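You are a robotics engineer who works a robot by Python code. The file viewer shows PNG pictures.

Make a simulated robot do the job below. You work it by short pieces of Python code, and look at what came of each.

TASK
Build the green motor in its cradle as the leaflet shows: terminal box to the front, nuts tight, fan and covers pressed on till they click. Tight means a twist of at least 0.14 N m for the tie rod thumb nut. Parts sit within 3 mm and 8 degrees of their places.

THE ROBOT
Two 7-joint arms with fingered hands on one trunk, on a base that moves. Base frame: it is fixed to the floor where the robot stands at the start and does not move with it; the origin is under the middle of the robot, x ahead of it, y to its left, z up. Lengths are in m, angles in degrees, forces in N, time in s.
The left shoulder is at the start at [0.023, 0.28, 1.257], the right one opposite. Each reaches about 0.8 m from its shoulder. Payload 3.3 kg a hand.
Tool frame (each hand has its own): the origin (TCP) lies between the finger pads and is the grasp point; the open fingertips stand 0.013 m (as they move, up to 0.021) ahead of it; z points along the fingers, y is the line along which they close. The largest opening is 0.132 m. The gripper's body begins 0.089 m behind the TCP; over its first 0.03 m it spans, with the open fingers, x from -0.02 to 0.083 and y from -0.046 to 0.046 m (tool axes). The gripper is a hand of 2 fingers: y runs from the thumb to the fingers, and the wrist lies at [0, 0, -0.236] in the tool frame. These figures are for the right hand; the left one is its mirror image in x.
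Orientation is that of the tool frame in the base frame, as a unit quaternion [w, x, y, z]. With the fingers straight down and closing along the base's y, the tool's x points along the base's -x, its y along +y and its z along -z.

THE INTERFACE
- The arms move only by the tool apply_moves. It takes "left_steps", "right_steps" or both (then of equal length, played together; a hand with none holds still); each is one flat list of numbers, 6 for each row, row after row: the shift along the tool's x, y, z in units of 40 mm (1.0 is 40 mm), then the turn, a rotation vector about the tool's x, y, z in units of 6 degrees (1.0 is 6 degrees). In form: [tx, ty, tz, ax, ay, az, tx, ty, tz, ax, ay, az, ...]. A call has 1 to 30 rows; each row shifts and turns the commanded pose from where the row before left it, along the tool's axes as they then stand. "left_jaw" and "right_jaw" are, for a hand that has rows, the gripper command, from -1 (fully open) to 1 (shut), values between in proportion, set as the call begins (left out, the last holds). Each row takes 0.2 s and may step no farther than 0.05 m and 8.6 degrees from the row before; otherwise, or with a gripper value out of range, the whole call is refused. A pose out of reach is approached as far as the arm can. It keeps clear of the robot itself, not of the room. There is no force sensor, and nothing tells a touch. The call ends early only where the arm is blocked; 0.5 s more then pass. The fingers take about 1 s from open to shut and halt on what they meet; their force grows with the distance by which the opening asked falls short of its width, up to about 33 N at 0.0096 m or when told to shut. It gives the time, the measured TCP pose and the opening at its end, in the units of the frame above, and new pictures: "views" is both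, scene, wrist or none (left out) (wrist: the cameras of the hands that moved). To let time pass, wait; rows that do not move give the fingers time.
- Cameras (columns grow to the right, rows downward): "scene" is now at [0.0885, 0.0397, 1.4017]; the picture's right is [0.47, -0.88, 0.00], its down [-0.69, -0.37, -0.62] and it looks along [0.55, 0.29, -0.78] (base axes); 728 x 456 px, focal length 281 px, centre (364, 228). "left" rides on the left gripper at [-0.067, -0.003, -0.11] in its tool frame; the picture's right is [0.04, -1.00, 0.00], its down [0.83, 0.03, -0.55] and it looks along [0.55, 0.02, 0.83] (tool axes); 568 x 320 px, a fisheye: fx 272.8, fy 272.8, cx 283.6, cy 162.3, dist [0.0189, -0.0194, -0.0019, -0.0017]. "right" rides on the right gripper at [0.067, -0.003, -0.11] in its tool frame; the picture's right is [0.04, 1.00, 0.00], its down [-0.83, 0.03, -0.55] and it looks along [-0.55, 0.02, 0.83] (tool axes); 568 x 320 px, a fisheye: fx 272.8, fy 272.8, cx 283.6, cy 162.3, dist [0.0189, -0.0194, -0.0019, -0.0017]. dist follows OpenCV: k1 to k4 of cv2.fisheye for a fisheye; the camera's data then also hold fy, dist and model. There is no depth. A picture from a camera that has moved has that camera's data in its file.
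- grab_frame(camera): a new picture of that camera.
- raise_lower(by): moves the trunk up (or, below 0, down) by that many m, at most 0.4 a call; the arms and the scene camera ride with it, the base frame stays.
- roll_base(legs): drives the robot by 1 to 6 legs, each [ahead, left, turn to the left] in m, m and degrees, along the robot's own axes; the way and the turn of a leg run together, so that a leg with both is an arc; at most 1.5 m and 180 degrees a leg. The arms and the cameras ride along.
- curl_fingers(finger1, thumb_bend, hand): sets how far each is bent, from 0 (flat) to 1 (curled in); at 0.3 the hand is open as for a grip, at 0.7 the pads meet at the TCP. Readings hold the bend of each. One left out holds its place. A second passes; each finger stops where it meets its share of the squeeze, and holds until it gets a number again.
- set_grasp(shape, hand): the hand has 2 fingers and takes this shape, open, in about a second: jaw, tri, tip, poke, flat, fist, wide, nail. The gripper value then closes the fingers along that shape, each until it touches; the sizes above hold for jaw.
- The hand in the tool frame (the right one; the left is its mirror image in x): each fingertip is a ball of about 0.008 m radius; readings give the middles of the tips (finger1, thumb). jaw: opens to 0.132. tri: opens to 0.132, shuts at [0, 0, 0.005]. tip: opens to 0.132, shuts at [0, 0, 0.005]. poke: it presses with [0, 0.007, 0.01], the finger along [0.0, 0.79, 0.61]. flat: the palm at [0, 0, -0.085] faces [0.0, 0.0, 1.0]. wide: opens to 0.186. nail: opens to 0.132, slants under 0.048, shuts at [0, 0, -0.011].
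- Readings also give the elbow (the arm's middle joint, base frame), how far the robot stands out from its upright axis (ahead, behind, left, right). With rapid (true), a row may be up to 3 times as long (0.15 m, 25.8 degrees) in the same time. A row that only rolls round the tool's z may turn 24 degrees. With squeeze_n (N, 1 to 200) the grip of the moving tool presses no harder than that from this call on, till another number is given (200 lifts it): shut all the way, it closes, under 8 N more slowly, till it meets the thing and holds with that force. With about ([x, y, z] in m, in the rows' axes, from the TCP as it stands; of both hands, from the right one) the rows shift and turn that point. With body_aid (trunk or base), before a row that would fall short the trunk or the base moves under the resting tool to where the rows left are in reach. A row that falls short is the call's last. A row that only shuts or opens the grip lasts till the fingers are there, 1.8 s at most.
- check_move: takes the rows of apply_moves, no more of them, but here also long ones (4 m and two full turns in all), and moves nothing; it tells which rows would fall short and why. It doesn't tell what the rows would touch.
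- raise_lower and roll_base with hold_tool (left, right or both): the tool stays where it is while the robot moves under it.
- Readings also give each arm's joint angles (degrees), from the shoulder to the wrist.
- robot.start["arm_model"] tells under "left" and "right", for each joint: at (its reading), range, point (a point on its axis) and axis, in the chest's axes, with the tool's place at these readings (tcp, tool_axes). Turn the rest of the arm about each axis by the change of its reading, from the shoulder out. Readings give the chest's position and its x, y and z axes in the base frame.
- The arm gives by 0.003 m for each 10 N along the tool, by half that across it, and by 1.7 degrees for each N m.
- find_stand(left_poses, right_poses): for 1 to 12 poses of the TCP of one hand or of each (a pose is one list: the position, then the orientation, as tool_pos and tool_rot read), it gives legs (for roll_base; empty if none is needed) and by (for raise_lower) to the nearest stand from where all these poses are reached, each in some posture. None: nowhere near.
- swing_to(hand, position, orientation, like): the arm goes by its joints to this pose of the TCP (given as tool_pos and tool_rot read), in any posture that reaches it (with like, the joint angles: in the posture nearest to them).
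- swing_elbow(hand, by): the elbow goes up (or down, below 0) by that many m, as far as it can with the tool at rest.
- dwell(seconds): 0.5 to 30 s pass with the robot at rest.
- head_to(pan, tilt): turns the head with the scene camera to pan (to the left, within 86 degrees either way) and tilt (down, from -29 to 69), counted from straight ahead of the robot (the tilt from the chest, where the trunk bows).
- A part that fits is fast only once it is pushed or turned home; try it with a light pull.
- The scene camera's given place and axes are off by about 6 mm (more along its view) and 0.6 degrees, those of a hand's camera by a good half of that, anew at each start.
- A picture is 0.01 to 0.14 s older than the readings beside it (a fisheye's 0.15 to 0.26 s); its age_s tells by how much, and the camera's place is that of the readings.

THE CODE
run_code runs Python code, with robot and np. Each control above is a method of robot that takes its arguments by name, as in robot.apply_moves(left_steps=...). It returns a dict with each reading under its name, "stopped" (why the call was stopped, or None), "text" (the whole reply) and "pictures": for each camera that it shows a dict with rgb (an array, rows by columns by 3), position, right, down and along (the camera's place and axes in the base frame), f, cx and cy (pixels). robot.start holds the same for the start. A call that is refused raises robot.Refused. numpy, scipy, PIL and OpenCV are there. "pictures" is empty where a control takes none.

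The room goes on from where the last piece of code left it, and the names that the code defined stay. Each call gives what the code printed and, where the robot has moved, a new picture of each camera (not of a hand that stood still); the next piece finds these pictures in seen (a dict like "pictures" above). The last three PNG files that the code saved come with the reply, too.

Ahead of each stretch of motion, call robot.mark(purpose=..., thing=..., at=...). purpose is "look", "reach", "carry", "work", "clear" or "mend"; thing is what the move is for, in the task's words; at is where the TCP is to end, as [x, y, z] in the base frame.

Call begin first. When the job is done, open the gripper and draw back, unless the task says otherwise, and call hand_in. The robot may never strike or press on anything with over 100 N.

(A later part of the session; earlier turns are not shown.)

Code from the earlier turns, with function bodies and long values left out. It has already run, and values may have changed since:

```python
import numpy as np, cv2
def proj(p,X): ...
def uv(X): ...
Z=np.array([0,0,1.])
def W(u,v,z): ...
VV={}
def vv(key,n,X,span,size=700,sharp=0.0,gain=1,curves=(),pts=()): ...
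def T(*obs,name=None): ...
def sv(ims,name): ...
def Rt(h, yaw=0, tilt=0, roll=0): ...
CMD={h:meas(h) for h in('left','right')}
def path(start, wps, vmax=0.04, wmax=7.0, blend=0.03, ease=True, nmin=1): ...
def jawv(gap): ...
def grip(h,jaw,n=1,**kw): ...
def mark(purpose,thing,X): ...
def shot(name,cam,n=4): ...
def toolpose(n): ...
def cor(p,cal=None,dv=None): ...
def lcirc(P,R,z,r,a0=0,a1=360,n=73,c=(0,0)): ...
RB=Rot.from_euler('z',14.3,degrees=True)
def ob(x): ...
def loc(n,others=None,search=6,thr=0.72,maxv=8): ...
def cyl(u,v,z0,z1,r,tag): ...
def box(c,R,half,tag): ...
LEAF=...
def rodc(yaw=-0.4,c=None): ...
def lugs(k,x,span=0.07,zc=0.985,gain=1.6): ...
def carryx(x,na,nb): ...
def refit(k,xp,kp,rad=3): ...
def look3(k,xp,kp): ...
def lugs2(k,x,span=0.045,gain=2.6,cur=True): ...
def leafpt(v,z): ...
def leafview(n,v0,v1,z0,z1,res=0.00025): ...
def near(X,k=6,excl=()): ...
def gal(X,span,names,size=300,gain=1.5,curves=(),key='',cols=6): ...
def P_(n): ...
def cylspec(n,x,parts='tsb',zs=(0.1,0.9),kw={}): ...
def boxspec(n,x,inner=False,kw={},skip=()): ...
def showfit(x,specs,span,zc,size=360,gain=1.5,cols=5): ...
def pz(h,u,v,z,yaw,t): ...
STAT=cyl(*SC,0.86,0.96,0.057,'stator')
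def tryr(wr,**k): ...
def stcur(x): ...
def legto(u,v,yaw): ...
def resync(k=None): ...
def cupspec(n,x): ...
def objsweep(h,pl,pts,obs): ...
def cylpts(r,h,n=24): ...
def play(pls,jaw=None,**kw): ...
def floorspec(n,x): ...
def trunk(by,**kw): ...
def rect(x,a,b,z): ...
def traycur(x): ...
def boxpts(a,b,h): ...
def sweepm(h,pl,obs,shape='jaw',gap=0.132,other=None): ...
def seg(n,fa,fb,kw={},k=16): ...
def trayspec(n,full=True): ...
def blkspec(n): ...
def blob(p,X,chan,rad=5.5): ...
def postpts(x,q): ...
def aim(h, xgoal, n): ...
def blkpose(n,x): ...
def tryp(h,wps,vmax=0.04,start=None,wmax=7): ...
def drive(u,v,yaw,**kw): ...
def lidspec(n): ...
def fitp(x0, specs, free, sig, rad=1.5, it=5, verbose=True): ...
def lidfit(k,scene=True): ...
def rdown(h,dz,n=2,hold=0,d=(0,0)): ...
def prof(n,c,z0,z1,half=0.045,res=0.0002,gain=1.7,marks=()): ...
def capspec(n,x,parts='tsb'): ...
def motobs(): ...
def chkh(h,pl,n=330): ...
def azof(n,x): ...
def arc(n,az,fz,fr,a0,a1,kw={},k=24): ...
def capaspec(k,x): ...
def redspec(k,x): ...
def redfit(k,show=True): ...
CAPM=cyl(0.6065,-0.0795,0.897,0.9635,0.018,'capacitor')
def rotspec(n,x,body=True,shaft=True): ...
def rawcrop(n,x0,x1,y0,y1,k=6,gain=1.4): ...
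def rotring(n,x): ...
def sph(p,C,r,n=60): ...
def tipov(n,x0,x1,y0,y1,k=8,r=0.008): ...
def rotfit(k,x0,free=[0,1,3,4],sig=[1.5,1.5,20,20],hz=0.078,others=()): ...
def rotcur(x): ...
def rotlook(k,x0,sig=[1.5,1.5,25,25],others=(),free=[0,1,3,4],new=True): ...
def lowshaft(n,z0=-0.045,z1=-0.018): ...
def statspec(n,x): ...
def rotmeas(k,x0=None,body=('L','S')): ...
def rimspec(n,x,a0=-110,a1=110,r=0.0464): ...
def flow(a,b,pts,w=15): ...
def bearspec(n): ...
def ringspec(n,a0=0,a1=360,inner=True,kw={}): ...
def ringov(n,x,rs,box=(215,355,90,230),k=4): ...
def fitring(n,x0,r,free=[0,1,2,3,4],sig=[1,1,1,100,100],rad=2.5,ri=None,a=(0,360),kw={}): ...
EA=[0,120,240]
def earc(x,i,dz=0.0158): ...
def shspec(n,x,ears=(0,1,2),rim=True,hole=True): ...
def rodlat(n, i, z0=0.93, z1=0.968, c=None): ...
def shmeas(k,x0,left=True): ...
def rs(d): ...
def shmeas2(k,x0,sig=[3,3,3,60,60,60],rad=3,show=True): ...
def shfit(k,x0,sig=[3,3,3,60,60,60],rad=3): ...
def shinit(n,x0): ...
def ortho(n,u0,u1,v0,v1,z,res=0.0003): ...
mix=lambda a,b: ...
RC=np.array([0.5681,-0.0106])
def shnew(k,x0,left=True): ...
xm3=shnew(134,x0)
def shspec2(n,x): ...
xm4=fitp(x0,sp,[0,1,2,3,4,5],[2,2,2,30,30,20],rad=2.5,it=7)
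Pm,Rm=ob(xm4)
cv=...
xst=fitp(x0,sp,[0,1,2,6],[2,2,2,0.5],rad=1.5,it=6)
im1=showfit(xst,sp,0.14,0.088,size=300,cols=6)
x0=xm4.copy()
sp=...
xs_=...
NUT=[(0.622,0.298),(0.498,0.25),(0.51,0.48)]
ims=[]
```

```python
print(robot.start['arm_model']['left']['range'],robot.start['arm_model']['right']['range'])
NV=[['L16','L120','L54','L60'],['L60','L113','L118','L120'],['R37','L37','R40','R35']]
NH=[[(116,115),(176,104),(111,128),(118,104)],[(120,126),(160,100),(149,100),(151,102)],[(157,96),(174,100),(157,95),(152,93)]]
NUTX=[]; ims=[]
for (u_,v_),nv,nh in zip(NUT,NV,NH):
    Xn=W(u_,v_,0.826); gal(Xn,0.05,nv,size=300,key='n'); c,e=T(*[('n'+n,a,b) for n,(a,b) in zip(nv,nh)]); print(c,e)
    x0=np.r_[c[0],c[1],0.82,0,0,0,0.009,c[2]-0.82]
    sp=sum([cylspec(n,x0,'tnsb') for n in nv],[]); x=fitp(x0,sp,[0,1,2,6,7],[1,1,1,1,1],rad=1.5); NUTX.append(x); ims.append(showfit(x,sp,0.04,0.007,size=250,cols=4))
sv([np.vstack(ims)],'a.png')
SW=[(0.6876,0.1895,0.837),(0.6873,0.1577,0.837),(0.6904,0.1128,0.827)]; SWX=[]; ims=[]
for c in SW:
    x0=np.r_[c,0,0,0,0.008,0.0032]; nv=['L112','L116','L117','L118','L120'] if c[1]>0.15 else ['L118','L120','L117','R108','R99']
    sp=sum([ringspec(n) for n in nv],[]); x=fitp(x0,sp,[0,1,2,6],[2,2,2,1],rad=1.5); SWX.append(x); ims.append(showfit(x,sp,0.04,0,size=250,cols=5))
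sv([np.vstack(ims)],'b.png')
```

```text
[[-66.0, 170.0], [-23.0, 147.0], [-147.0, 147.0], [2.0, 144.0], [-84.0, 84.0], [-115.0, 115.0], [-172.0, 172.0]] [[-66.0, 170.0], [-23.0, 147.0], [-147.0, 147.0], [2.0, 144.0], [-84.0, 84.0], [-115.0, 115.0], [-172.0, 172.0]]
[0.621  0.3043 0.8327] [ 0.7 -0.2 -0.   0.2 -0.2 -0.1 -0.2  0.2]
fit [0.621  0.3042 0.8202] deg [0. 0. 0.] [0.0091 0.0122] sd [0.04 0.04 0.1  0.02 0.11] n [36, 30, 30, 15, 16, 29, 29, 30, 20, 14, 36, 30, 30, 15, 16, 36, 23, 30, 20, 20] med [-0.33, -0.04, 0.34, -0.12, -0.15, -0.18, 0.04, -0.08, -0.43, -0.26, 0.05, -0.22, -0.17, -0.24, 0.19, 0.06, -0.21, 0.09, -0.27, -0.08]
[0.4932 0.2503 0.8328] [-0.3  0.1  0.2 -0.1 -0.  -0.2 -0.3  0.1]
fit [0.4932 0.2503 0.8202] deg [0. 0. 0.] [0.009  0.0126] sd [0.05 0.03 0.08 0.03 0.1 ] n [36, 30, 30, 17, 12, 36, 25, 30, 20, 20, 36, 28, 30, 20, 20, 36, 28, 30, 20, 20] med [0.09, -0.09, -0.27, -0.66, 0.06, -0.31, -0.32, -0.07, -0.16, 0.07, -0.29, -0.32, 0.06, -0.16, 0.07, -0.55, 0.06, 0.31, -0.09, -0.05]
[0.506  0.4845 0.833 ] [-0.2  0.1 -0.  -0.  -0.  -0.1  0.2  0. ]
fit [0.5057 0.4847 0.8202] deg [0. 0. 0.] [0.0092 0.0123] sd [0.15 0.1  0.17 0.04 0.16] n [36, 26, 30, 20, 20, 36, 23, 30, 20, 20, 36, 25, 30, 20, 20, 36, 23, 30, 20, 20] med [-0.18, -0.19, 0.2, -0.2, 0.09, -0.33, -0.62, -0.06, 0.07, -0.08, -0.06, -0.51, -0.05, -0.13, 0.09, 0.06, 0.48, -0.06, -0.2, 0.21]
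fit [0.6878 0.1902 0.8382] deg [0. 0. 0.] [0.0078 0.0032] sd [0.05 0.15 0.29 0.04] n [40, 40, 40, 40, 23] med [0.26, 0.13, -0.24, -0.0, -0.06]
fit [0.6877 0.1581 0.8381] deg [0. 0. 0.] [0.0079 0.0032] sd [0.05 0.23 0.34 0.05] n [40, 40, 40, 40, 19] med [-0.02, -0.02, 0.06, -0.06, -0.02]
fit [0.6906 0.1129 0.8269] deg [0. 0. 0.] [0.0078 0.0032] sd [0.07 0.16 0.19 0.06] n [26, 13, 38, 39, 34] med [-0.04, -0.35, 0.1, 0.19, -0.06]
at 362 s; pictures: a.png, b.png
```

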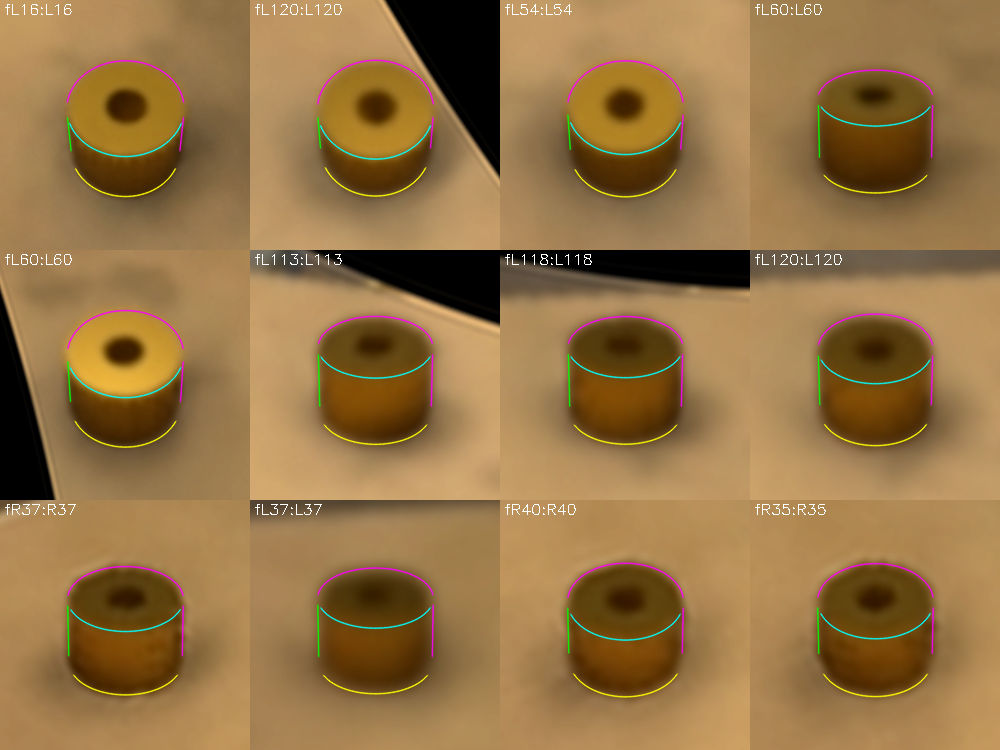

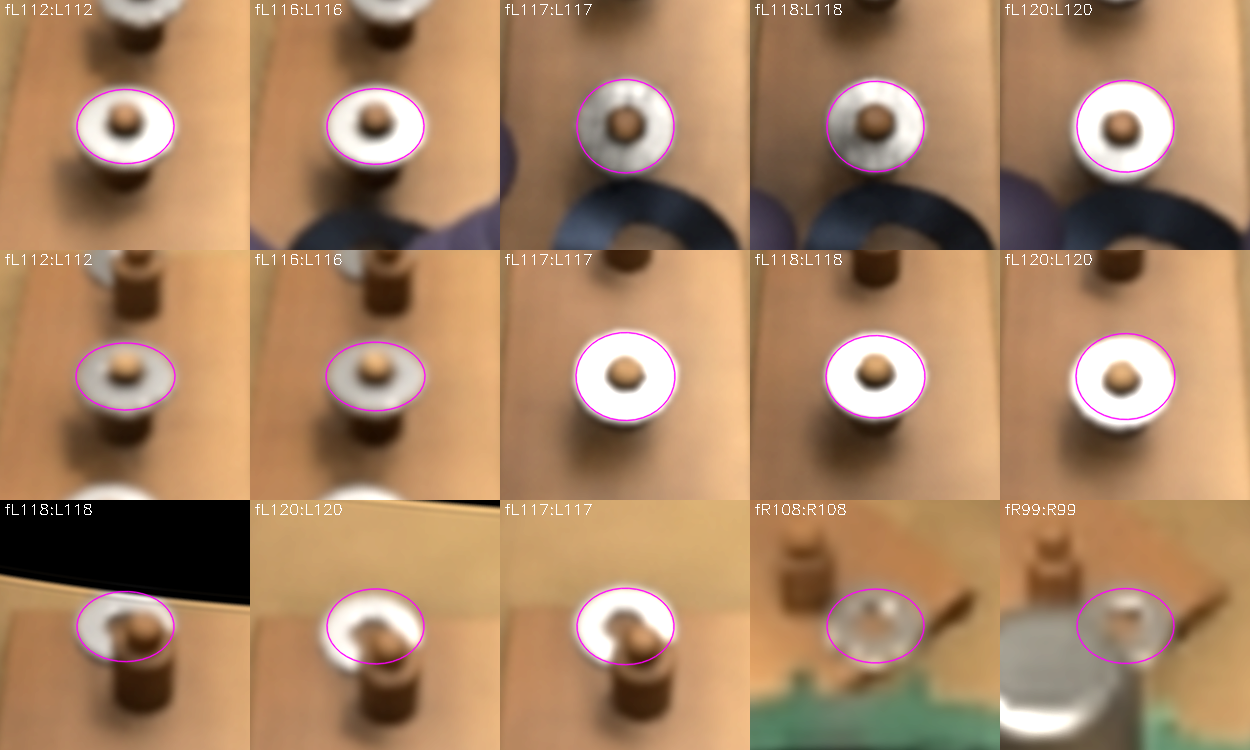

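```python
RC=np.array([0.5683,-0.0108]); RODS=[W(RC[0]+0.07*np.cos(np.radians(a)),RC[1]+0.07*np.sin(np.radians(a)),0.988) for a in EA]
SHIELD=cyl(0.5685,-0.0109,0.96,0.9737,0.056,'shield'); SHRING=cyl(0.5685,-0.0109,0.96,0.9778,0.0507,'ring')
def mobs(): return [STAT,CAPM,SHIELD,SHRING,cyl(0.5685,-0.0109,0.96,1.003,0.006,'shaft'),box(W(0.4896,-0.011,0.929),RB,np.array([0.018,0.024,0.0165]),'box')]+[cyl(*uv(r_)[:2],0.87,0.988,0.003,'rod%d'%a) for r_,a in zip(RODS,EA)]
pr,Rr=CMD['right']; Ro=Rt('right',85,33)
plr=[(pr+Z*0.0,Rr)]+path((pr,Rr),[(pr+Z*0.05,Rr),(W(0.575,-0.10,1.04),Rt('right',45,15)),(W(0.565,-0.175,1.0),Ro)],vmax=0.03,wmax=7.5,blend=0.02)
chkh('right',plr); sweepm('right',plr[1:],mobs(),'jaw',0.13)
Rl=Rt('left',-90,0); c=SWX[0]
pll=path(CMD['left'],[(W(c[0]-0.004,c[1],0.89),Rl),(W(c[0],c[1],0.848),Rl)],vmax=0.02)
chkh('left',pll); sweepm('left',pll,mobs()+[LEAF],'nail',0.03); print(len(plr),len(pll))
for i,yw in ((0,28),(0,-152),(1,-45),(2,-135),(2,45)):
    Rq=Rt('left',yw,0); print(i,yw,end=' '); chkh('left',path(CMD['left'],[(RODS[i]+Z*0.03,Rq),(RODS[i]-Z*0.012,Rq)],vmax=0.04),200)
```

```text
17 every row is in reach
right clearance mm [('shield', (7.4, 'distal', 0)), ('ring', (12.1, 'distal', 0)), ('stator', (13.7, 'distal', 0)), ('rod120', (16.7, 'DIP', 0)), ('rod240', (21.6, 'distal', 0))]
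12 every row is in reach
left clearance mm [('leaflet', (17.6, 'middle', 11)), ('rod120', (111.9, 'DIP', 1)), ('shield', (117.8, 'DIP', 2)), ('stator', (120.6, 'DIP', 3)), ('ring', (122.1, 'DIP', 2))]
17 12
0 28 19 left hand would fall short: row 14, 15, 16, 17 (row 14: the arm would meet the other arm; short by 0.01 m and 7.0 degrees; the last pose is in reach with the trunk moved by 0.1 m; with body_aid the ro
0 -152 14 left hand would fall short: row 11, 13, 14 (row 11: the arm would meet the other arm; short by 0.008 m and 3.0 degrees; the last pose is in reach with the trunk moved by -0.3 m; with body_aid the robo
1 -45 9 left hand would fall short: row 8 (row 8: the arm would meet the other arm; short by 0.022 m and 0.0 degrees; the last pose is in reach with the trunk moved by -0.05 m; with body_aid the robot looks f
2 -135 11 left hand would fall short: row 6, 7, 8, 9, 10, 11 (row 6: the arm would meet the other arm; short by 0.018 m and 4.0 degrees; the last pose is in reach with the trunk moved by -0.35 m; with body_aid 
2 45 21 left hand would fall short: row 12, 13, 14, 15, 16, 17, 18, 19, 20, 21 (row 12: the arm would meet the other arm; short by 0.012 m and 6.0 degrees; the last pose is in reach with the trunk moved by -0
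at 362 s; pictures: scene
```

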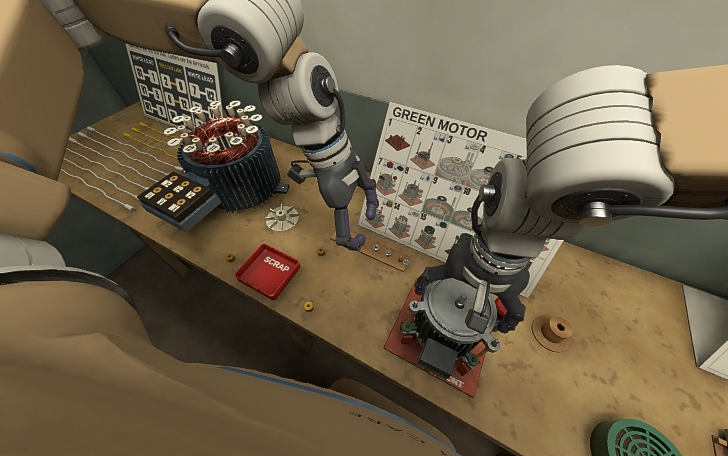

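```python
mark('clear','top shield',W(0.565,-0.175,1.0))
play({'right':plr[:4]},{'right':-1})
mark('reach','steel washer',W(c[0],c[1],0.833))
play({'right':plr[4:]+[plr[-1]]*2,'left':pll},{'left':jawv(0.020)})
shot('R135','right',8); loc('R135'); shot('L135','left',10); loc('L135'); shot('S135','scene',8); loc('S135')
def wmeas(n,c,r=0.0078):
    x=fitp(c,ringspec(n),[0,1,2],[2,2,0.3],rad=3,verbose=False); tp,tR=toolpose(n); d=tR.inv().apply(ob(x)[0]-tp); print('washer',np.round(x[:3],4),'top in tool',np.round(d*1e3,2)); return x,d
x,d=wmeas('L135',c); xt=fitring('L135',np.r_[d,0,0],0.0078,free=[0,1,2],sig=[3,3,3])
sv([ringov('L135',xt,[0.0078],box=(215,355,100,220),k=5)],'a.png')
for i,yw in ((0,28),(0,-152),(1,-45),(2,-135),(2,45)):
    Rq=Rt('left',yw,0); print(i,yw,end=' '); chkh('left',path(CMD['left'],[(CMD['left'][0]+Z*0.1,CMD['left'][1]),(RODS[i]+Z*0.03,Rq),(RODS[i]-Z*0.012,Rq)],vmax=0.04),200)
```

```text
right t 363.8 stop None uvz [ 0.5638 -0.023   1.0305] ytr [ 5.73  1.13 -0.5 ] err mm [ 0.4 -0.7  0.8] deg [0.12 0.1  0.03] gap 0.1312 tips [[-0.0004, 0.0742, 0.0051], [-0.0003, -0.0745, 0.0034]] q [120.2, -6.0, -104.0, 101.1, -66.9, 24.1, 103.1]
right t 367.5 stop None uvz [ 0.5649 -0.1752  1.0003] ytr [84.91 32.98 -0.32] err mm [-0.1 -0.2  0.3] deg [-0.27  0.02  0.08] gap 0.1312 tips [[-0.0004, 0.0742, 0.0051], [-0.0003, -0.0745, 0.0034]] q [109.4, 56.4, -113.6, 131.9, -44.8, 8.1, -8.1]
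left t 367.5 stop None uvz [0.6883 0.1902 0.8472] ytr [-90.33   0.     0.  ] err mm [ 0.5  0.  -0.8] deg [-0.    0.    0.33] gap 0.0199 tips [[-0.0001, 0.0173, -0.0109], [-0.0006, -0.0179, -0.0106]] q [94.9, 13.8, -125.3, 79.1, -56.7, 10.0, -23.4]
R135 matches [('S2', 73), ('S1', 72), ('R34', 61), ('R1', 61), ('R105', 55), ('S8', 52), ('S21', 51), ('R55', 48)]
S1 R135 72 0.33 | R1 R135 61 0.44 | S2 R135 73 0.36 | S8 R135 52 0.32 | S21 R135 51 0.28 | R34 R135 61 0.35 | R55 R135 48 0.33 | R105 R135 55 0.34 | 
R135 [-0.3 -1.  -2.1] [ 0.01  0.04 -0.03] | 
tool [ 0.5653 -0.1772  1.0002] [84.9  33.   -0.28]
L135 matches [('S2', 74), ('S1', 73), ('L116', 70), ('L112', 70), ('S104', 69), ('S0', 68), ('S77', 67), ('S73', 67)]
S0 L135 68 0.48 | S1 L135 73 0.35 | S2 L135 74 0.47 | S73 L135 67 0.34 | S77 L135 67 0.25 | S104 L135 69 0.29 | L112 L135 70 0.26 | L116 L135 70 0.29 | 
L135 [-0.5  0.2 -1.3] [-0.1   0.08  0.11] | 
tool [0.6883 0.1902 0.8492] [-90.38   0.13   0.07]
S135 matches [('S122', 912), ('S117', 877), ('S116', 820), ('S112', 817), ('S77', 801), ('S61', 778), ('S55', 745), ('S130', 735)]
S55 S135 80 0.28 | S61 S135 80 0.32 | S77 S135 80 0.30 | S112 S135 80 0.26 | S116 S135 80 0.14 | S117 S135 80 0.17 | S122 S135 80 0.20 | S130 S135 80 0.17 | 
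S135 [0.  0.3 0.2] [ 0.   -0.02  0.  ] | 
washer [0.6882 0.1902 0.8383] top in tool [-0.1   0.2  10.86]
ring in tool mm [-1.04  0.18  8.84] tilt [0. 0.]
0 28 22 every row is in reach
0 -152 14 every row is in reach
1 -45 12 every row is in reach
2 -135 13 left hand would fall short: row 10, 11 (row 10: the arm would meet the robot's body; short by 0.009 m and 1.0 degrees; the last pose is in reach with the trunk moved by -0.25 m; with body_aid the robo
2 45 25 left hand would fall short: row 21, 22, 23, 24 (row 21: the arm would meet the robot's body; short by 0.008 m and 3.0 degrees; the last pose is in reach with the trunk moved by -0.25 m; with body_aid
at 368 s; pictures: scene, right, left, a.png
```

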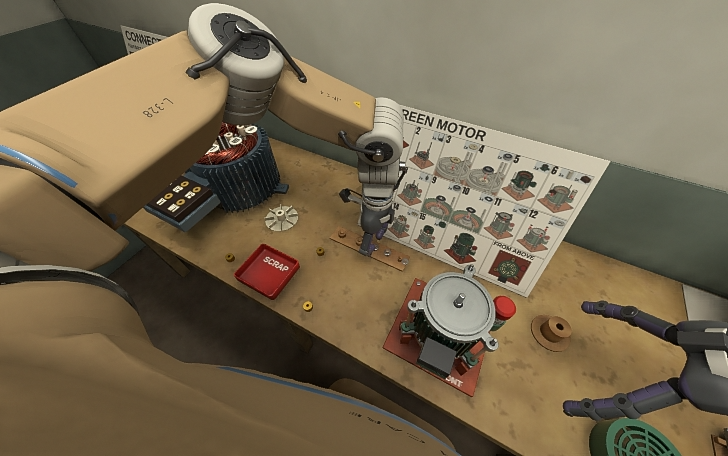

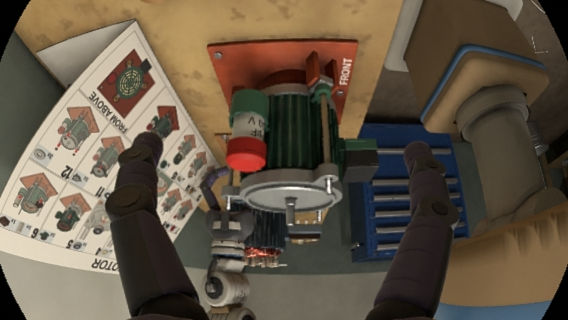

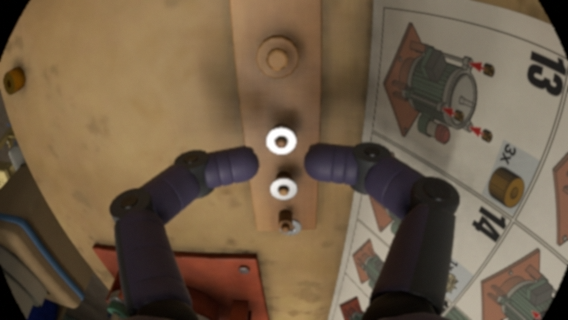

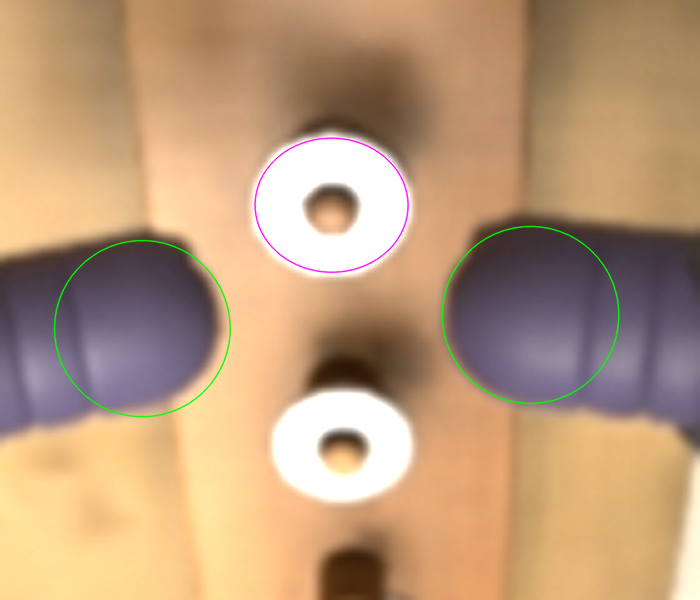

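```python
p0,R0=CMD['left']; D=R0.apply([-0.0003,0.0006,0.0152])
play({'left':[(p0+D*s,R0) for s in (0.5,0.9,1,1,1)]},{'left':jawv(0.016)})
shot('L136','left',10); loc('L136')
x,d=wmeas('L136',c); xt=fitring('L136',np.r_[d,0,0],0.0078,free=[0,1,2],sig=[3,3,3])
sv([ringov('L136',xt,[0.0078],box=(215,355,100,220),k=5),gal(W(RC[0],RC[1],0.97),0.18,['R135'],size=600,gain=2)],'a.png')
```

```text
left t 368.6 stop None uvz [0.6868 0.191  0.8337] ytr [-90.33   0.     0.  ] err mm [-0.3  0.5  0.9] deg [-0.    0.    0.33] gap 0.0149 tips [[0.0001, 0.0161, -0.0109], [0.0003, -0.0168, -0.0112]] q [92.8, 13.4, -125.9, 77.5, -55.5, 9.0, -24.1]
L136 matches [('L135', 77), ('S104', 75), ('S77', 73), ('S122', 73), ('S97', 72), ('S88', 72), ('S130', 72), ('S96', 71)]
S77 L136 73 0.28 | S88 L136 72 0.27 | S96 L136 71 0.27 | S97 L136 72 0.27 | S104 L136 75 0.32 | S122 L136 73 0.33 | S130 L136 72 0.28 | L135 L136 77 0.20 | 
L136 [ 0.4 -0.3 -1.4] [-0.09 -0.02  0.11] | 
tool [0.6874 0.1909 0.8342] [-90.42   0.12   0.05]
washer [0.6883 0.19   0.8384] top in tool [ 0.97 -0.94 -4.15]
ring in tool mm [-0.46 -0.97 -6.26] tilt [0. 0.]
at 369 s; pictures: scene, left, a.png
```

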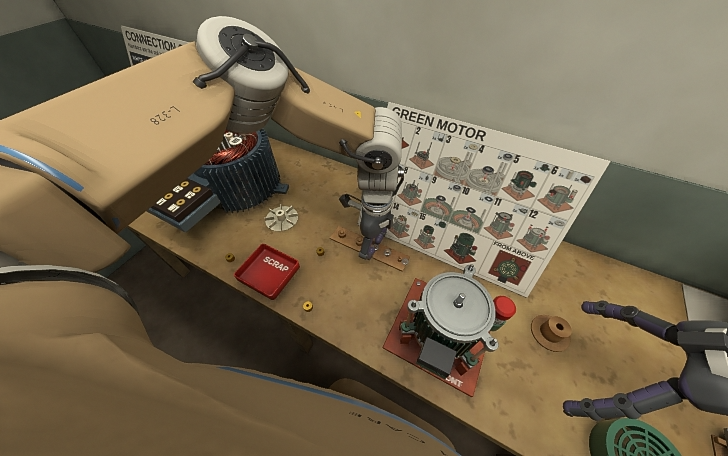

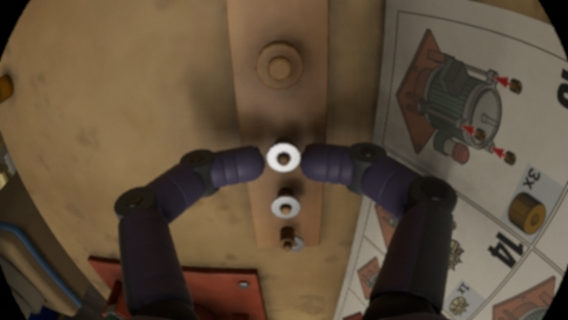

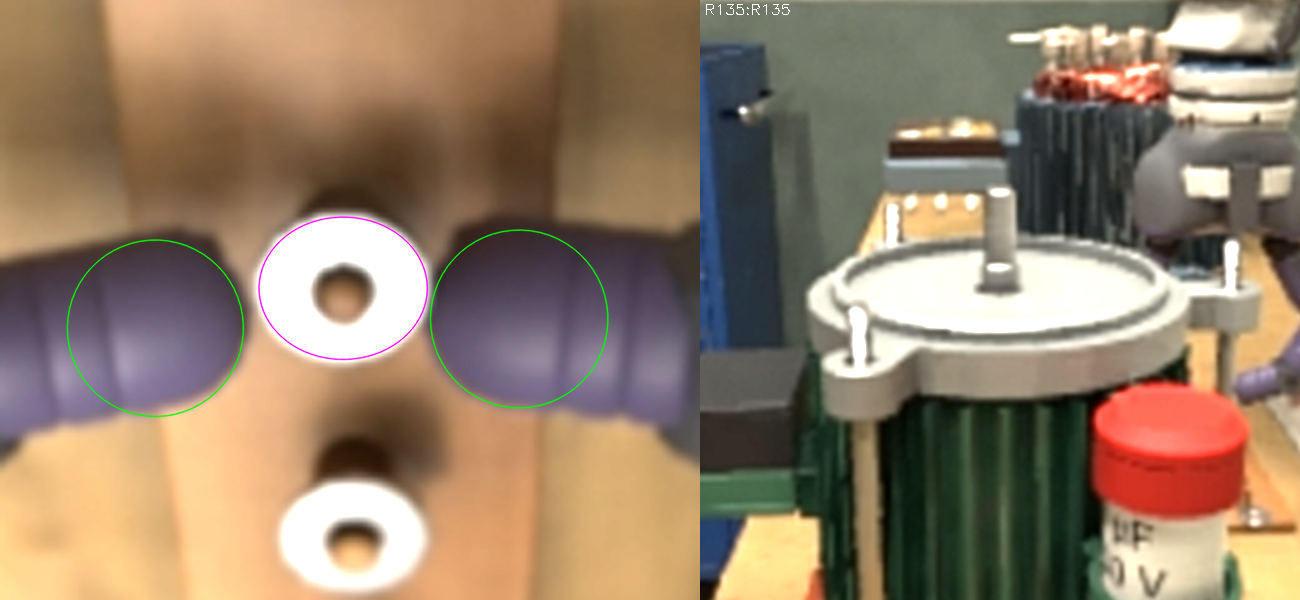

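```python
p0,R0=CMD['left']; D=R0.apply([0.0003,-0.0004,0.0011])
play({'left':[(p0+D,R0)]})
grip('left',1,1,squeeze_n=5)
shot('L137','left',10)
xt=fitring('L137',np.r_[0,-0.0005,-0.006,0,0],0.0078,sig=[2,2,1,100,100],ri=0.0030)
sv([ringov('L137',xt,[0.0078,0.003],box=(235,335,115,205),k=7)],'a.png')
```

```text
left t 369.1 stop None uvz [0.6877 0.1917 0.832 ] ytr [-90.33   0.     0.  ] err mm [0.1 1.5 0.3] deg [-0.    0.    0.33] gap 0.015 tips [[0.0001, 0.0161, -0.0109], [0.0003, -0.0168, -0.0112]] q [92.6, 13.2, -126.0, 77.0, -55.3, 9.2, -24.3]
left t 370.0 stop None uvz [0.6877 0.1919 0.8324] ytr [-90.33   0.     0.  ] err mm [0.1 1.7 0.7] deg [-0.    0.    0.33] gap 0.0105 tips [[0.0001, 0.0123, -0.0105], [-0.0001, -0.0129, -0.0111]] q [92.7, 13.3, -126.0, 77.0, -55.4, 9.2, -24.3]
ring in tool mm [ 0.81 -0.24 -6.2 ] tilt [0.8 1.8]
at 370 s; pictures: scene, left, a.png
```

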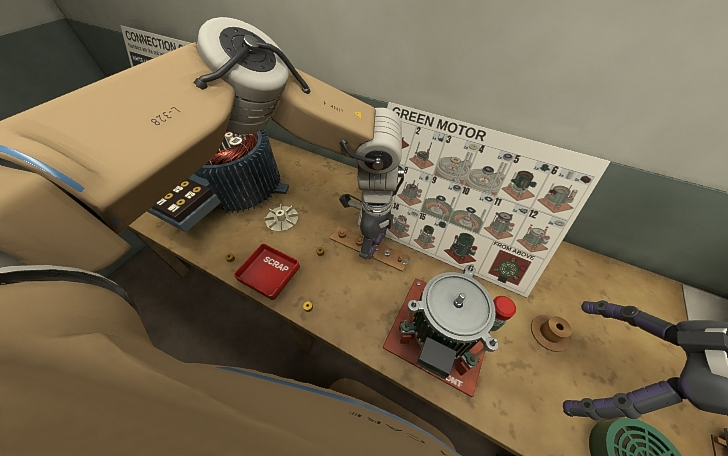

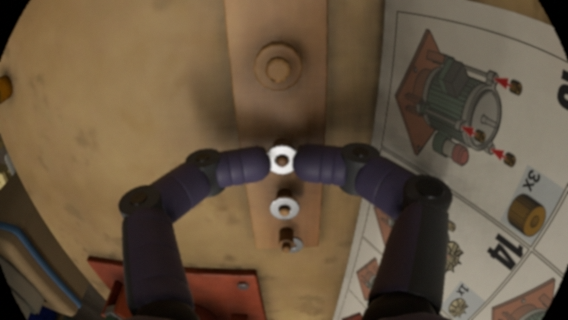

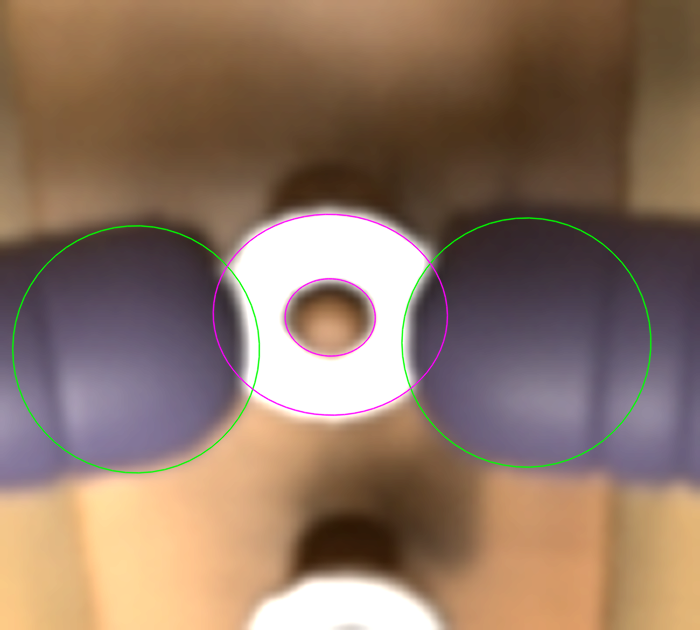

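```python
p0,R0=CMD['left']; mark('carry','steel washer',RODS[0]-Z*0.012)
play({'left':[(p0+Z*dz,R0) for dz in (0.003,0.008,0.015,0.022,0.026)]})
shot('L138','left',10)
xt=fitring('L138',xt,0.0078,sig=[2,2,1,100,100],ri=0.0030)
sv([ringov('L138',xt,[0.0078,0.003],box=(235,335,115,205),k=7)],'a.png')
```

```text
left t 371.3 stop None uvz [0.6878 0.1907 0.8589] ytr [-90.24   0.09   0.07] err mm [0.3 0.5 1.2] deg [0.07 0.09 0.24] gap 0.0086 tips [[0.0001, 0.0123, -0.0105], [0.0, -0.0123, -0.0112]] q [96.1, 14.6, -124.3, 80.7, -57.9, 10.0, -22.9]
ring in tool mm [ 0.67 -0.27 -6.19] tilt [0.8 1.4]
at 371 s; pictures: scene, left, a.png
```

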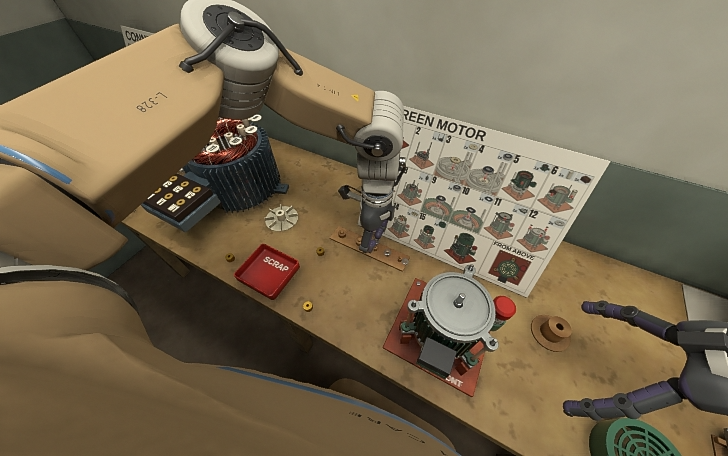

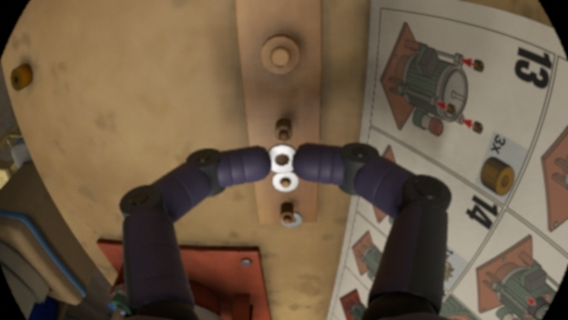

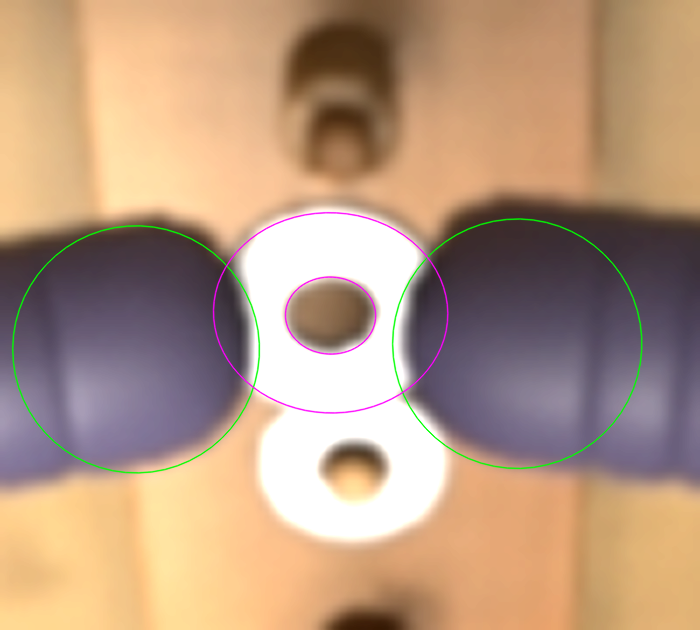

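```python
def rodfit(i,views):
    c=uv(RODS[i]); A=[];B=[]
    for n,z0,z1 in views:
        x,l=rodlat(n,i,z0,z1); print(' ',n,np.round(x,2),round(np.degrees(np.arctan2(l[1],l[0])))); A.append(l);B.append(x[0])
    d=np.linalg.lstsq(np.array(A),np.array(B),rcond=None)[0]; print(i,np.round(d,2)); return d
rodfit(0,[('R135',0.976,0.986),('L134',0.976,0.986),('L134',0.92,0.955),('R134',0.977,0.986),('S135',0.978,0.987)])
rodfit(1,[('R135',0.981,0.987),('R134',0.977,0.986),('R134',0.90,0.94),('S135',0.978,0.987),('L133',0.89,0.92)])
rodfit(2,[('R135',0.976,0.986),('R135',0.90,0.955),('R134',0.977,0.986),('R134',0.90,0.94),('S135',0.90,0.95)])
Rq=Rt('left',-45,0); g=RODS[1]+Z*0.007-Rq.apply(xt[:3])
pl=path(CMD['left'],[(W(0.66,0.17,0.93),Rt('left',-80,0)),(W(0.57,0.09,1.005),Rq),(g+Z*0.014,Rq),(g,Rq)],vmax=0.035,blend=0.02)
if chkh('left',pl) and sweepm('left',pl[:-2],mobs()+[LEAF],'nail',0.009)>5:
    play({'left':pl+[pl[-1]]*2})
    shot('L139','left',10); loc('L139'); shot('R139','right',8); loc('R139'); shot('S139','scene',8); loc('S139')
    xt=fitring('L139',xt,0.0078,sig=[1,1,0.5,50,50],ri=0.0030); tp,tR=toolpose('L139'); Pw=tp+tR.apply(xt[:3]); print('washer-rod',uv(Pw-RODS[1])*1e3)
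    cv=[lcirc(Pw,RB,0,0.0078),lcirc(RODS[1],RB,0,0.0025),lcirc(RODS[1],RB,-0.0143,0.0088)]
    sv([np.vstack([gal(RODS[1],0.05,['L139','R139','S139'],size=480,curves=cv,gain=1.2),gal(RODS[1],0.05,['L139','R139','S139'],size=480,gain=1.2)])],'a.png')
```

```text
R135 [1.05 1.45] 164
  L134 [-0.14  1.46] 11
  L134 [-1.07  1.68] 11
  R134 [-0.89  1.64] 92
  S135 [0.2  3.15] 82
0 [-0.72 -0.23]
  R135 [0.99 1.54] -176
  R134 [0.25 2.88] 148
  R134 [0.13 2.83] 148
  S135 [0.21 3.27] 95
  L133 [0.02 3.16] -13
1 [-0.41 -0.08]
  R135 [-0.14  2.28] -174
  R135 [0.59 3.  ] -174
  R134 [0.34 2.94] 37
  R134 [0.24 2.86] 37
  S135 [0.22 2.87] 61
2 [-0.22  0.56]
11 every row is in reach
left clearance mm [('rod120', (19.5, 'distal', 8)), ('leaflet', (31.1, 'prox', 0)), ('ring', (35.9, 'distal', 8)), ('shield', (36.9, 'distal', 8)), ('stator', (49.3, 'distal', 8))]
left t 374.0 stop None uvz [0.5309 0.0515 0.9886] ytr [-45.15  -0.14   0.08] err mm [-1.8  1.4 -0.2] deg [ 0.08 -0.14  0.15] gap 0.0085 tips [[0.0001, 0.0123, -0.0105], [0.0, -0.0123, -0.0112]] q [112.7, 0.1, -103.4, 115.3, -68.7, 14.1, 70.1]
L139 matches [('S77', 173), ('S122', 167), ('S57', 166), ('S117', 161), ('S55', 160), ('S52', 158), ('S61', 157), ('S56', 155)]
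S52 L139 80 0.53 | S55 L139 80 0.56 | S56 L139 80 0.44 | S57 L139 80 0.60 | S61 L139 80 0.52 | S77 L139 80 0.52 | S117 L139 80 0.43 | S122 L139 80 0.51 | 
L139 [ 0.7  0.  -0.3] [-0.1   0.13  0.04] | 
tool [0.5319 0.052  0.9899] [-45.14   0.02   0.14]
R139 matches [('R135', 120), ('S2', 72), ('S1', 70), ('R1', 60), ('R34', 57), ('R78', 54), ('R105', 54), ('R82', 53)]
S1 R139 70 0.45 | R1 R139 60 0.53 | S2 R139 72 0.44 | R34 R139 57 0.37 | R78 R139 54 0.68 | R82 R139 53 0.71 | R105 R139 54 0.30 | R135 R139 80 0.37 | 
R139 [-0.4 -0.9 -0.6] [-0.    0.11  0.01] | 
tool [ 0.5655 -0.1756  1.0003] [84.86 33.03 -0.37]
S139 matches [('S135', 930), ('S122', 876), ('S117', 834), ('S77', 791), ('S61', 783), ('S55', 739), ('S112', 734), ('S116', 732)]
S55 S139 80 0.30 | S61 S139 80 0.22 | S77 S139 80 0.34 | S112 S139 80 0.22 | S116 S139 80 0.18 | S117 S139 80 0.22 | S122 S139 80 0.23 | S135 S139 80 0.19 | 
S139 [0.1 0.2 0.2] [ 0.   -0.02  0.01] | 
ring in tool mm [ 0.9   0.01 -6.15] tilt [2.2 1.3]
washer-rod [-0.8269  1.4777  8.0126]
at 374 s; pictures: scene, left, a.png
```

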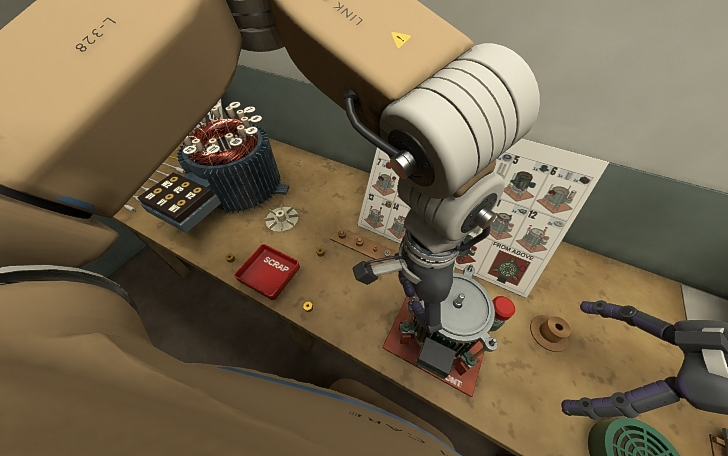

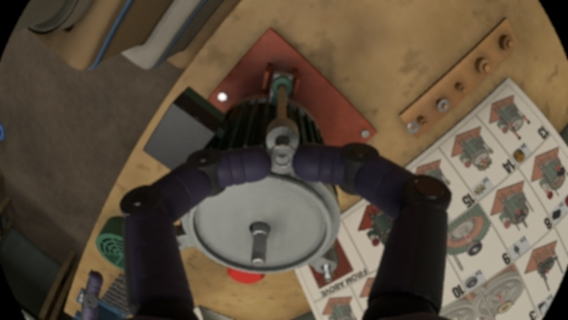

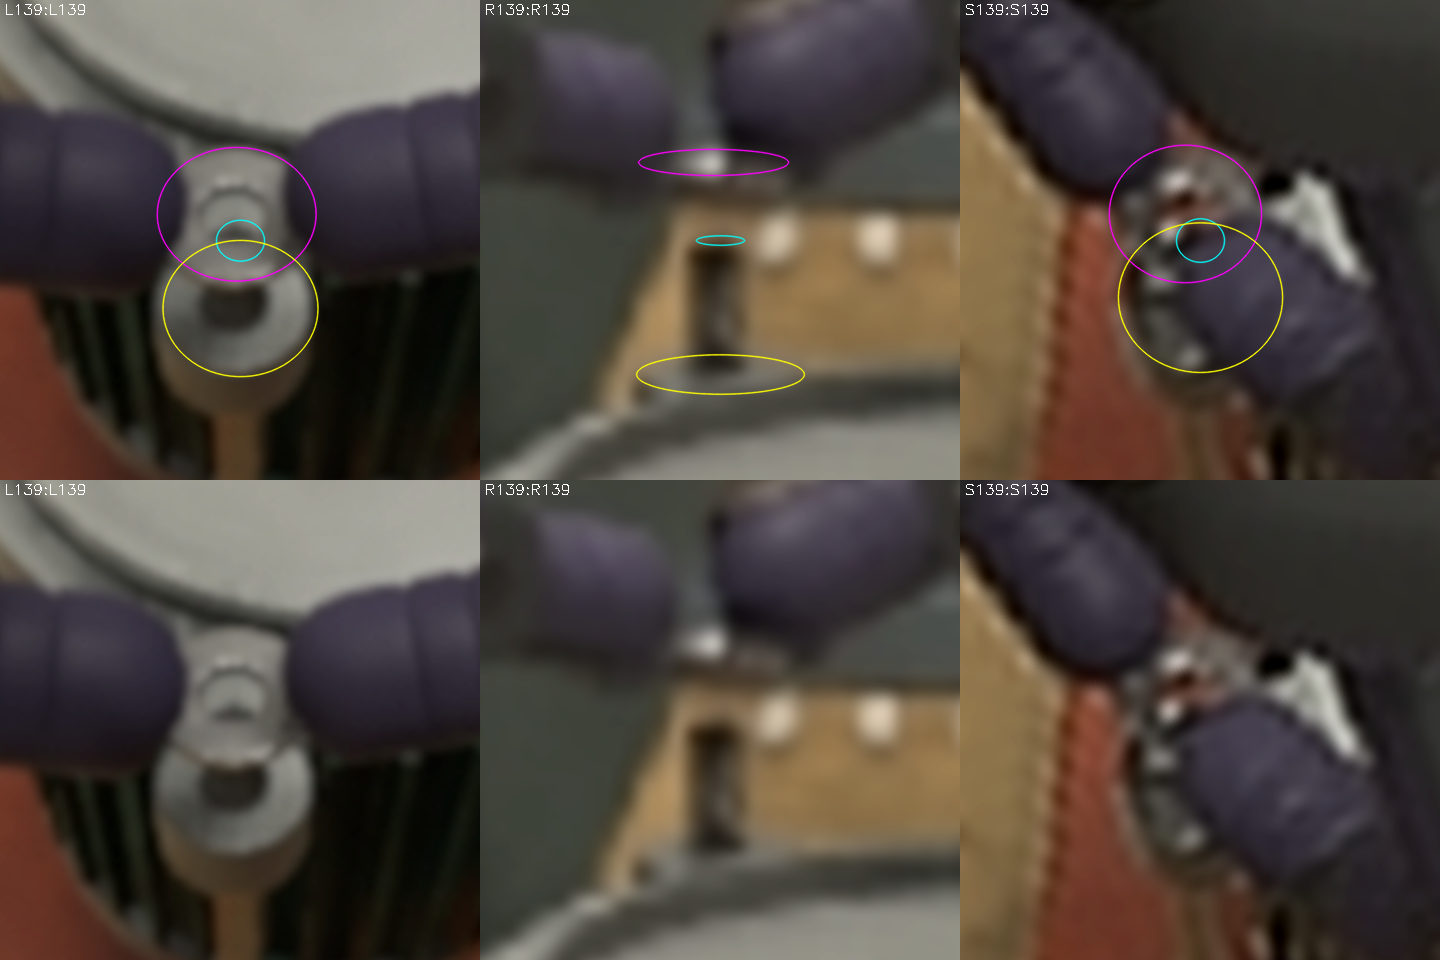

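```python
p0,R0=CMD['left']; D=W(0.0010,-0.0015,-0.0043)
play({'left':[(p0+D*s,R0) for s in (0.6,1,1,1)]})
xsF=xm4.copy(); xsF[:6]=[0.5685,-0.0109,0.9579,0,0,np.radians(-0.3)]
def autog(n,X,span,size=440,curves=()):
    im=vv('g'+n,n,X,span,size=size,gain=1); g=min(4,235/max(40,np.percentile(im.max(2),97))); return vv('g'+n,n,X,span,size=size,gain=g,curves=curves)
def wlook(k,i,xt,views='LRS',nf=14):
    n='L%d'%k; shot(n,'left',nf); loc(n); names=[n]
    if 'R' in views: shot('R%d'%k,'right',nf); loc('R%d'%k); names.append('R%d'%k)
    if 'S' in views: shot('S%d'%k,'scene',10); loc('S%d'%k); names.append('S%d'%k)
    xt=fitring(n,xt,0.0078,sig=[0.5,0.5,0.2,20,20],ri=0.0031,rad=1.5); tp,tR=toolpose(n); Pw=tp+tR.apply(xt[:3]); print('washer-rod',np.round(uv(Pw-RODS[i])*1e3,2))
    a=azof(n,xsF); sp=[(n,lambda x:lcirc(*earc(x,i),0,0.0088,a-100,a+100,16),{}),(n,lambda x:lcirc(*ob(x),0.0198,0.047,0,360,60),{}),(n,lambda x:lcirc(*ob(x),0.0158,x[6],0,360,60),{})]
    xs_=fitp(xsF,sp[::2],[0,1,2],[1,1,1],rad=2,verbose=False); print('shield seen off by',np.round((xs_-xsF)[:3]*1e3,2),'-> washer-rod',np.round(uv(Pw-RODS[i])*1e3-(xs_-xsF)[:3]*1e3,2))
    cv=[lcirc(Pw,RB,0,0.0078),lcirc(RODS[i],RB,0,0.0025),lcirc(*earc(xsF,i),0,0.0088),lcirc(Pw,RB,0,0.0032)]
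    sv([np.vstack([np.hstack([autog(m,RODS[i],0.04,curves=cv) for m in names]),np.hstack([autog(m,RODS[i],0.04) for m in names])])],'a.png'); return xt
xt=wlook(140,1,xt)
```

```text
left t 374.9 stop None uvz [0.532  0.0488 0.9854] ytr [-45.15  -0.14   0.08] err mm [-1.6  0.2  0.9] deg [ 0.08 -0.14  0.15] gap 0.0085 tips [[0.0001, 0.0123, -0.0105], [0.0, -0.0123, -0.0112]] q [112.1, -0.5, -103.9, 114.4, -68.5, 13.7, 69.6]
L140 matches [('S57', 161), ('S77', 153), ('S122', 151), ('L139', 147), ('S117', 144), ('S61', 140), ('S58', 140), ('S55', 140)]
S55 L140 80 0.56 | S57 L140 80 0.77 | S58 L140 80 0.51 | S61 L140 80 0.48 | S77 L140 80 0.54 | S117 L140 80 0.47 | S122 L140 80 0.44 | L139 L140 80 0.25 | 
L140 [ 1.3  0.1 -0.3] [-0.12  0.01  0.01] | 
tool [0.533  0.0493 0.9861] [-45.18   0.02   0.09]
R140 matches [('R139', 132), ('R135', 121), ('S2', 74), ('S1', 72), ('R1', 59), ('R34', 56), ('R105', 55), ('R82', 53)]
S1 R140 72 0.48 | R1 R140 59 0.51 | S2 R140 74 0.45 | R34 R140 56 0.39 | R82 R140 53 0.69 | R105 R140 55 0.33 | R135 R140 80 0.32 | R139 R140 80 0.08 | 
R140 [-0.4 -0.7 -0.6] [0.01 0.11 0.  ] | 
tool [ 0.5654 -0.1757  1.0004] [84.87 33.03 -0.36]
S140 matches [('S139', 1037), ('S135', 940), ('S122', 870), ('S117', 838), ('S77', 789), ('S61', 778), ('S55', 738), ('S112', 733)]
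S55 S140 80 0.34 | S61 S140 80 0.31 | S77 S140 80 0.32 | S112 S140 80 0.21 | S117 S140 80 0.22 | S122 S140 80 0.34 | S135 S140 80 0.18 | S139 S140 80 0.10 | 
S140 [0.  0.5 0.2] [ 0.01 -0.01  0.  ] | 
ring in tool mm [ 0.82 -0.31 -6.14] tilt [2.  1.4]
washer-rod [ 0.51 -0.94  4.27]
shield seen off by [ 0.31 -0.17  0.2 ] -> washer-rod [ 0.2  -0.77  4.07]
at 375 s; pictures: scene, left, a.png
```

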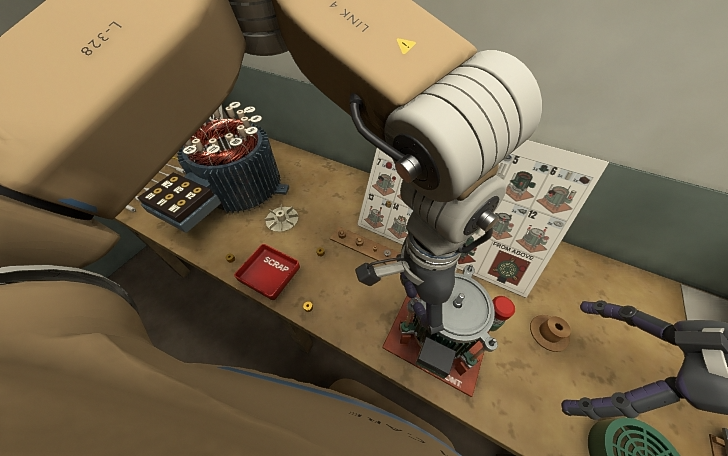

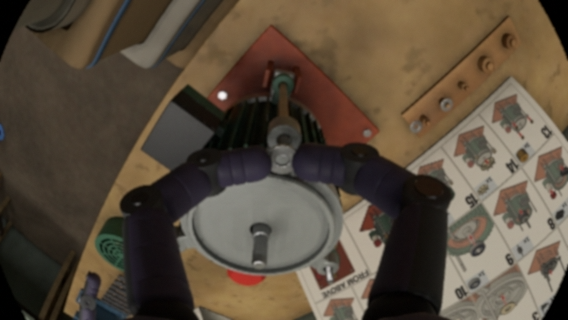

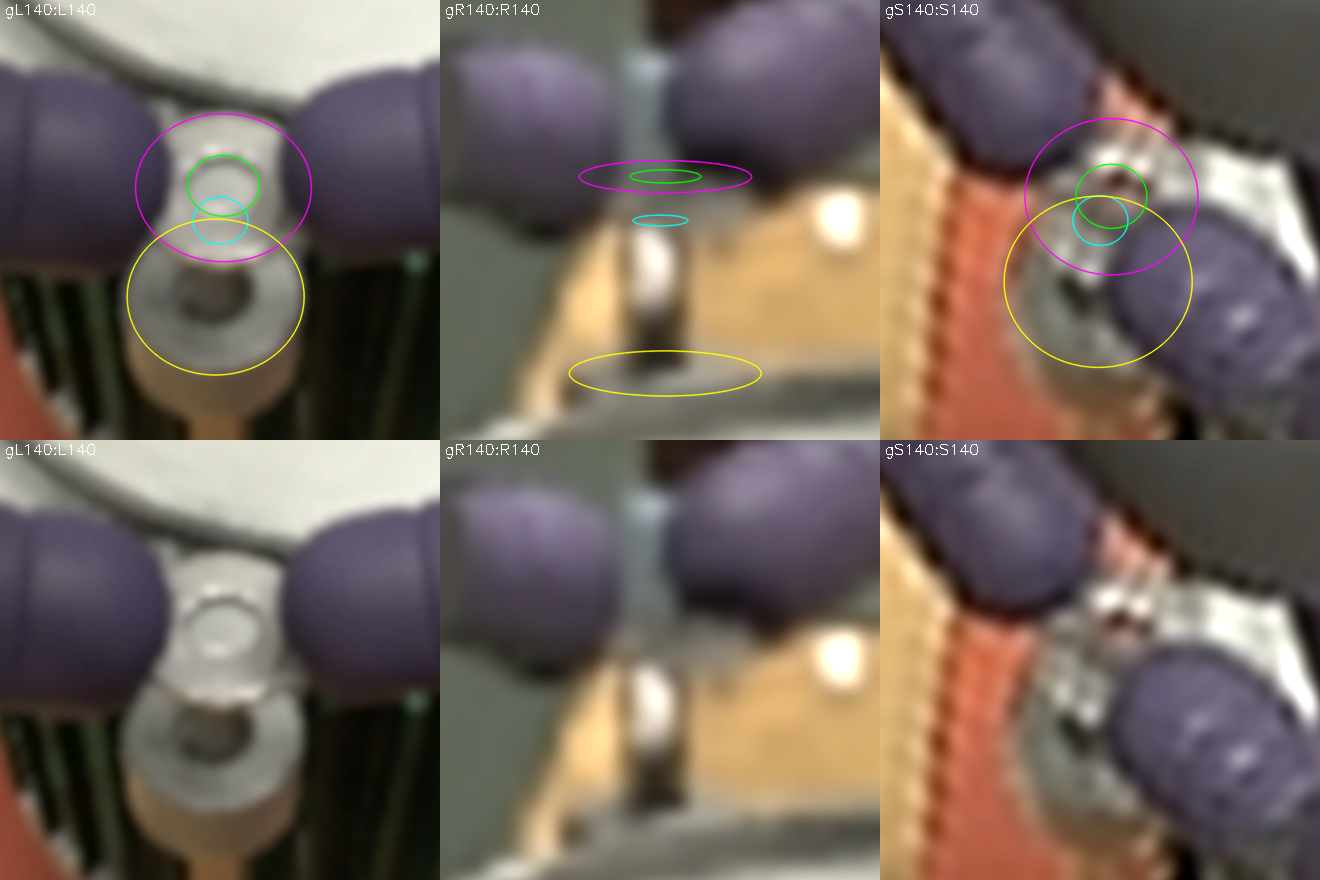

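```python
def stretch(n,X,span,size=600,lo=2,hi=98,curves=(),sharp=0.0):
    p=cor(n); im=vv('z'+n,n,X,span,size=size,gain=1,sharp=sharp).astype(np.float32); im[:20,:130]=im[20:40,:130]; a,b=np.percentile(im[size//4:-size//4,size//4:-size//4],[lo,hi]); im=np.clip((im-a)/(b-a)*255,0,255).astype(np.uint8)
    for i,c in enumerate(curves):
        m=proj(VV['z'+n],c).reshape(-1,2); cv2.polylines(im,[np.round(m*16).astype(np.int32)],False,[(255,0,255),(0,255,255),(255,255,0),(0,255,0)][i%4],1,cv2.LINE_AA,4)
    return im
ims=[]
for k in (139,140):
    tp,tR=toolpose('L%d'%k); Pw=tp+tR.apply(xt[:3]+np.array([0.0012,0,0.002])); print(uv(Pw-RODS[1])*1e3)
    cv=[lcirc(Pw,RB,0,0.0078),lcirc(RODS[1],RB,0,0.0027),lcirc(Pw,RB,-0.0016,0.0078),lcirc(Pw,RB,0,0.0032)]
    ims.append(np.hstack([stretch('L%d'%k,RODS[1]+Z*0.003,0.024,460,25,99),stretch('R%d'%k,RODS[1]+Z*0.003,0.03,460),stretch('R%d'%k,RODS[1]+Z*0.003,0.03,460,curves=cv),stretch('S%d'%k,RODS[1]+Z*0.003,0.03,460,curves=cv)]))
sv([np.vstack(ims)],'a.png')
```

```text
[0.191  0.905  6.0026]
[ 1.3592 -1.7942  2.2662]
at 375 s; pictures: a.png
```

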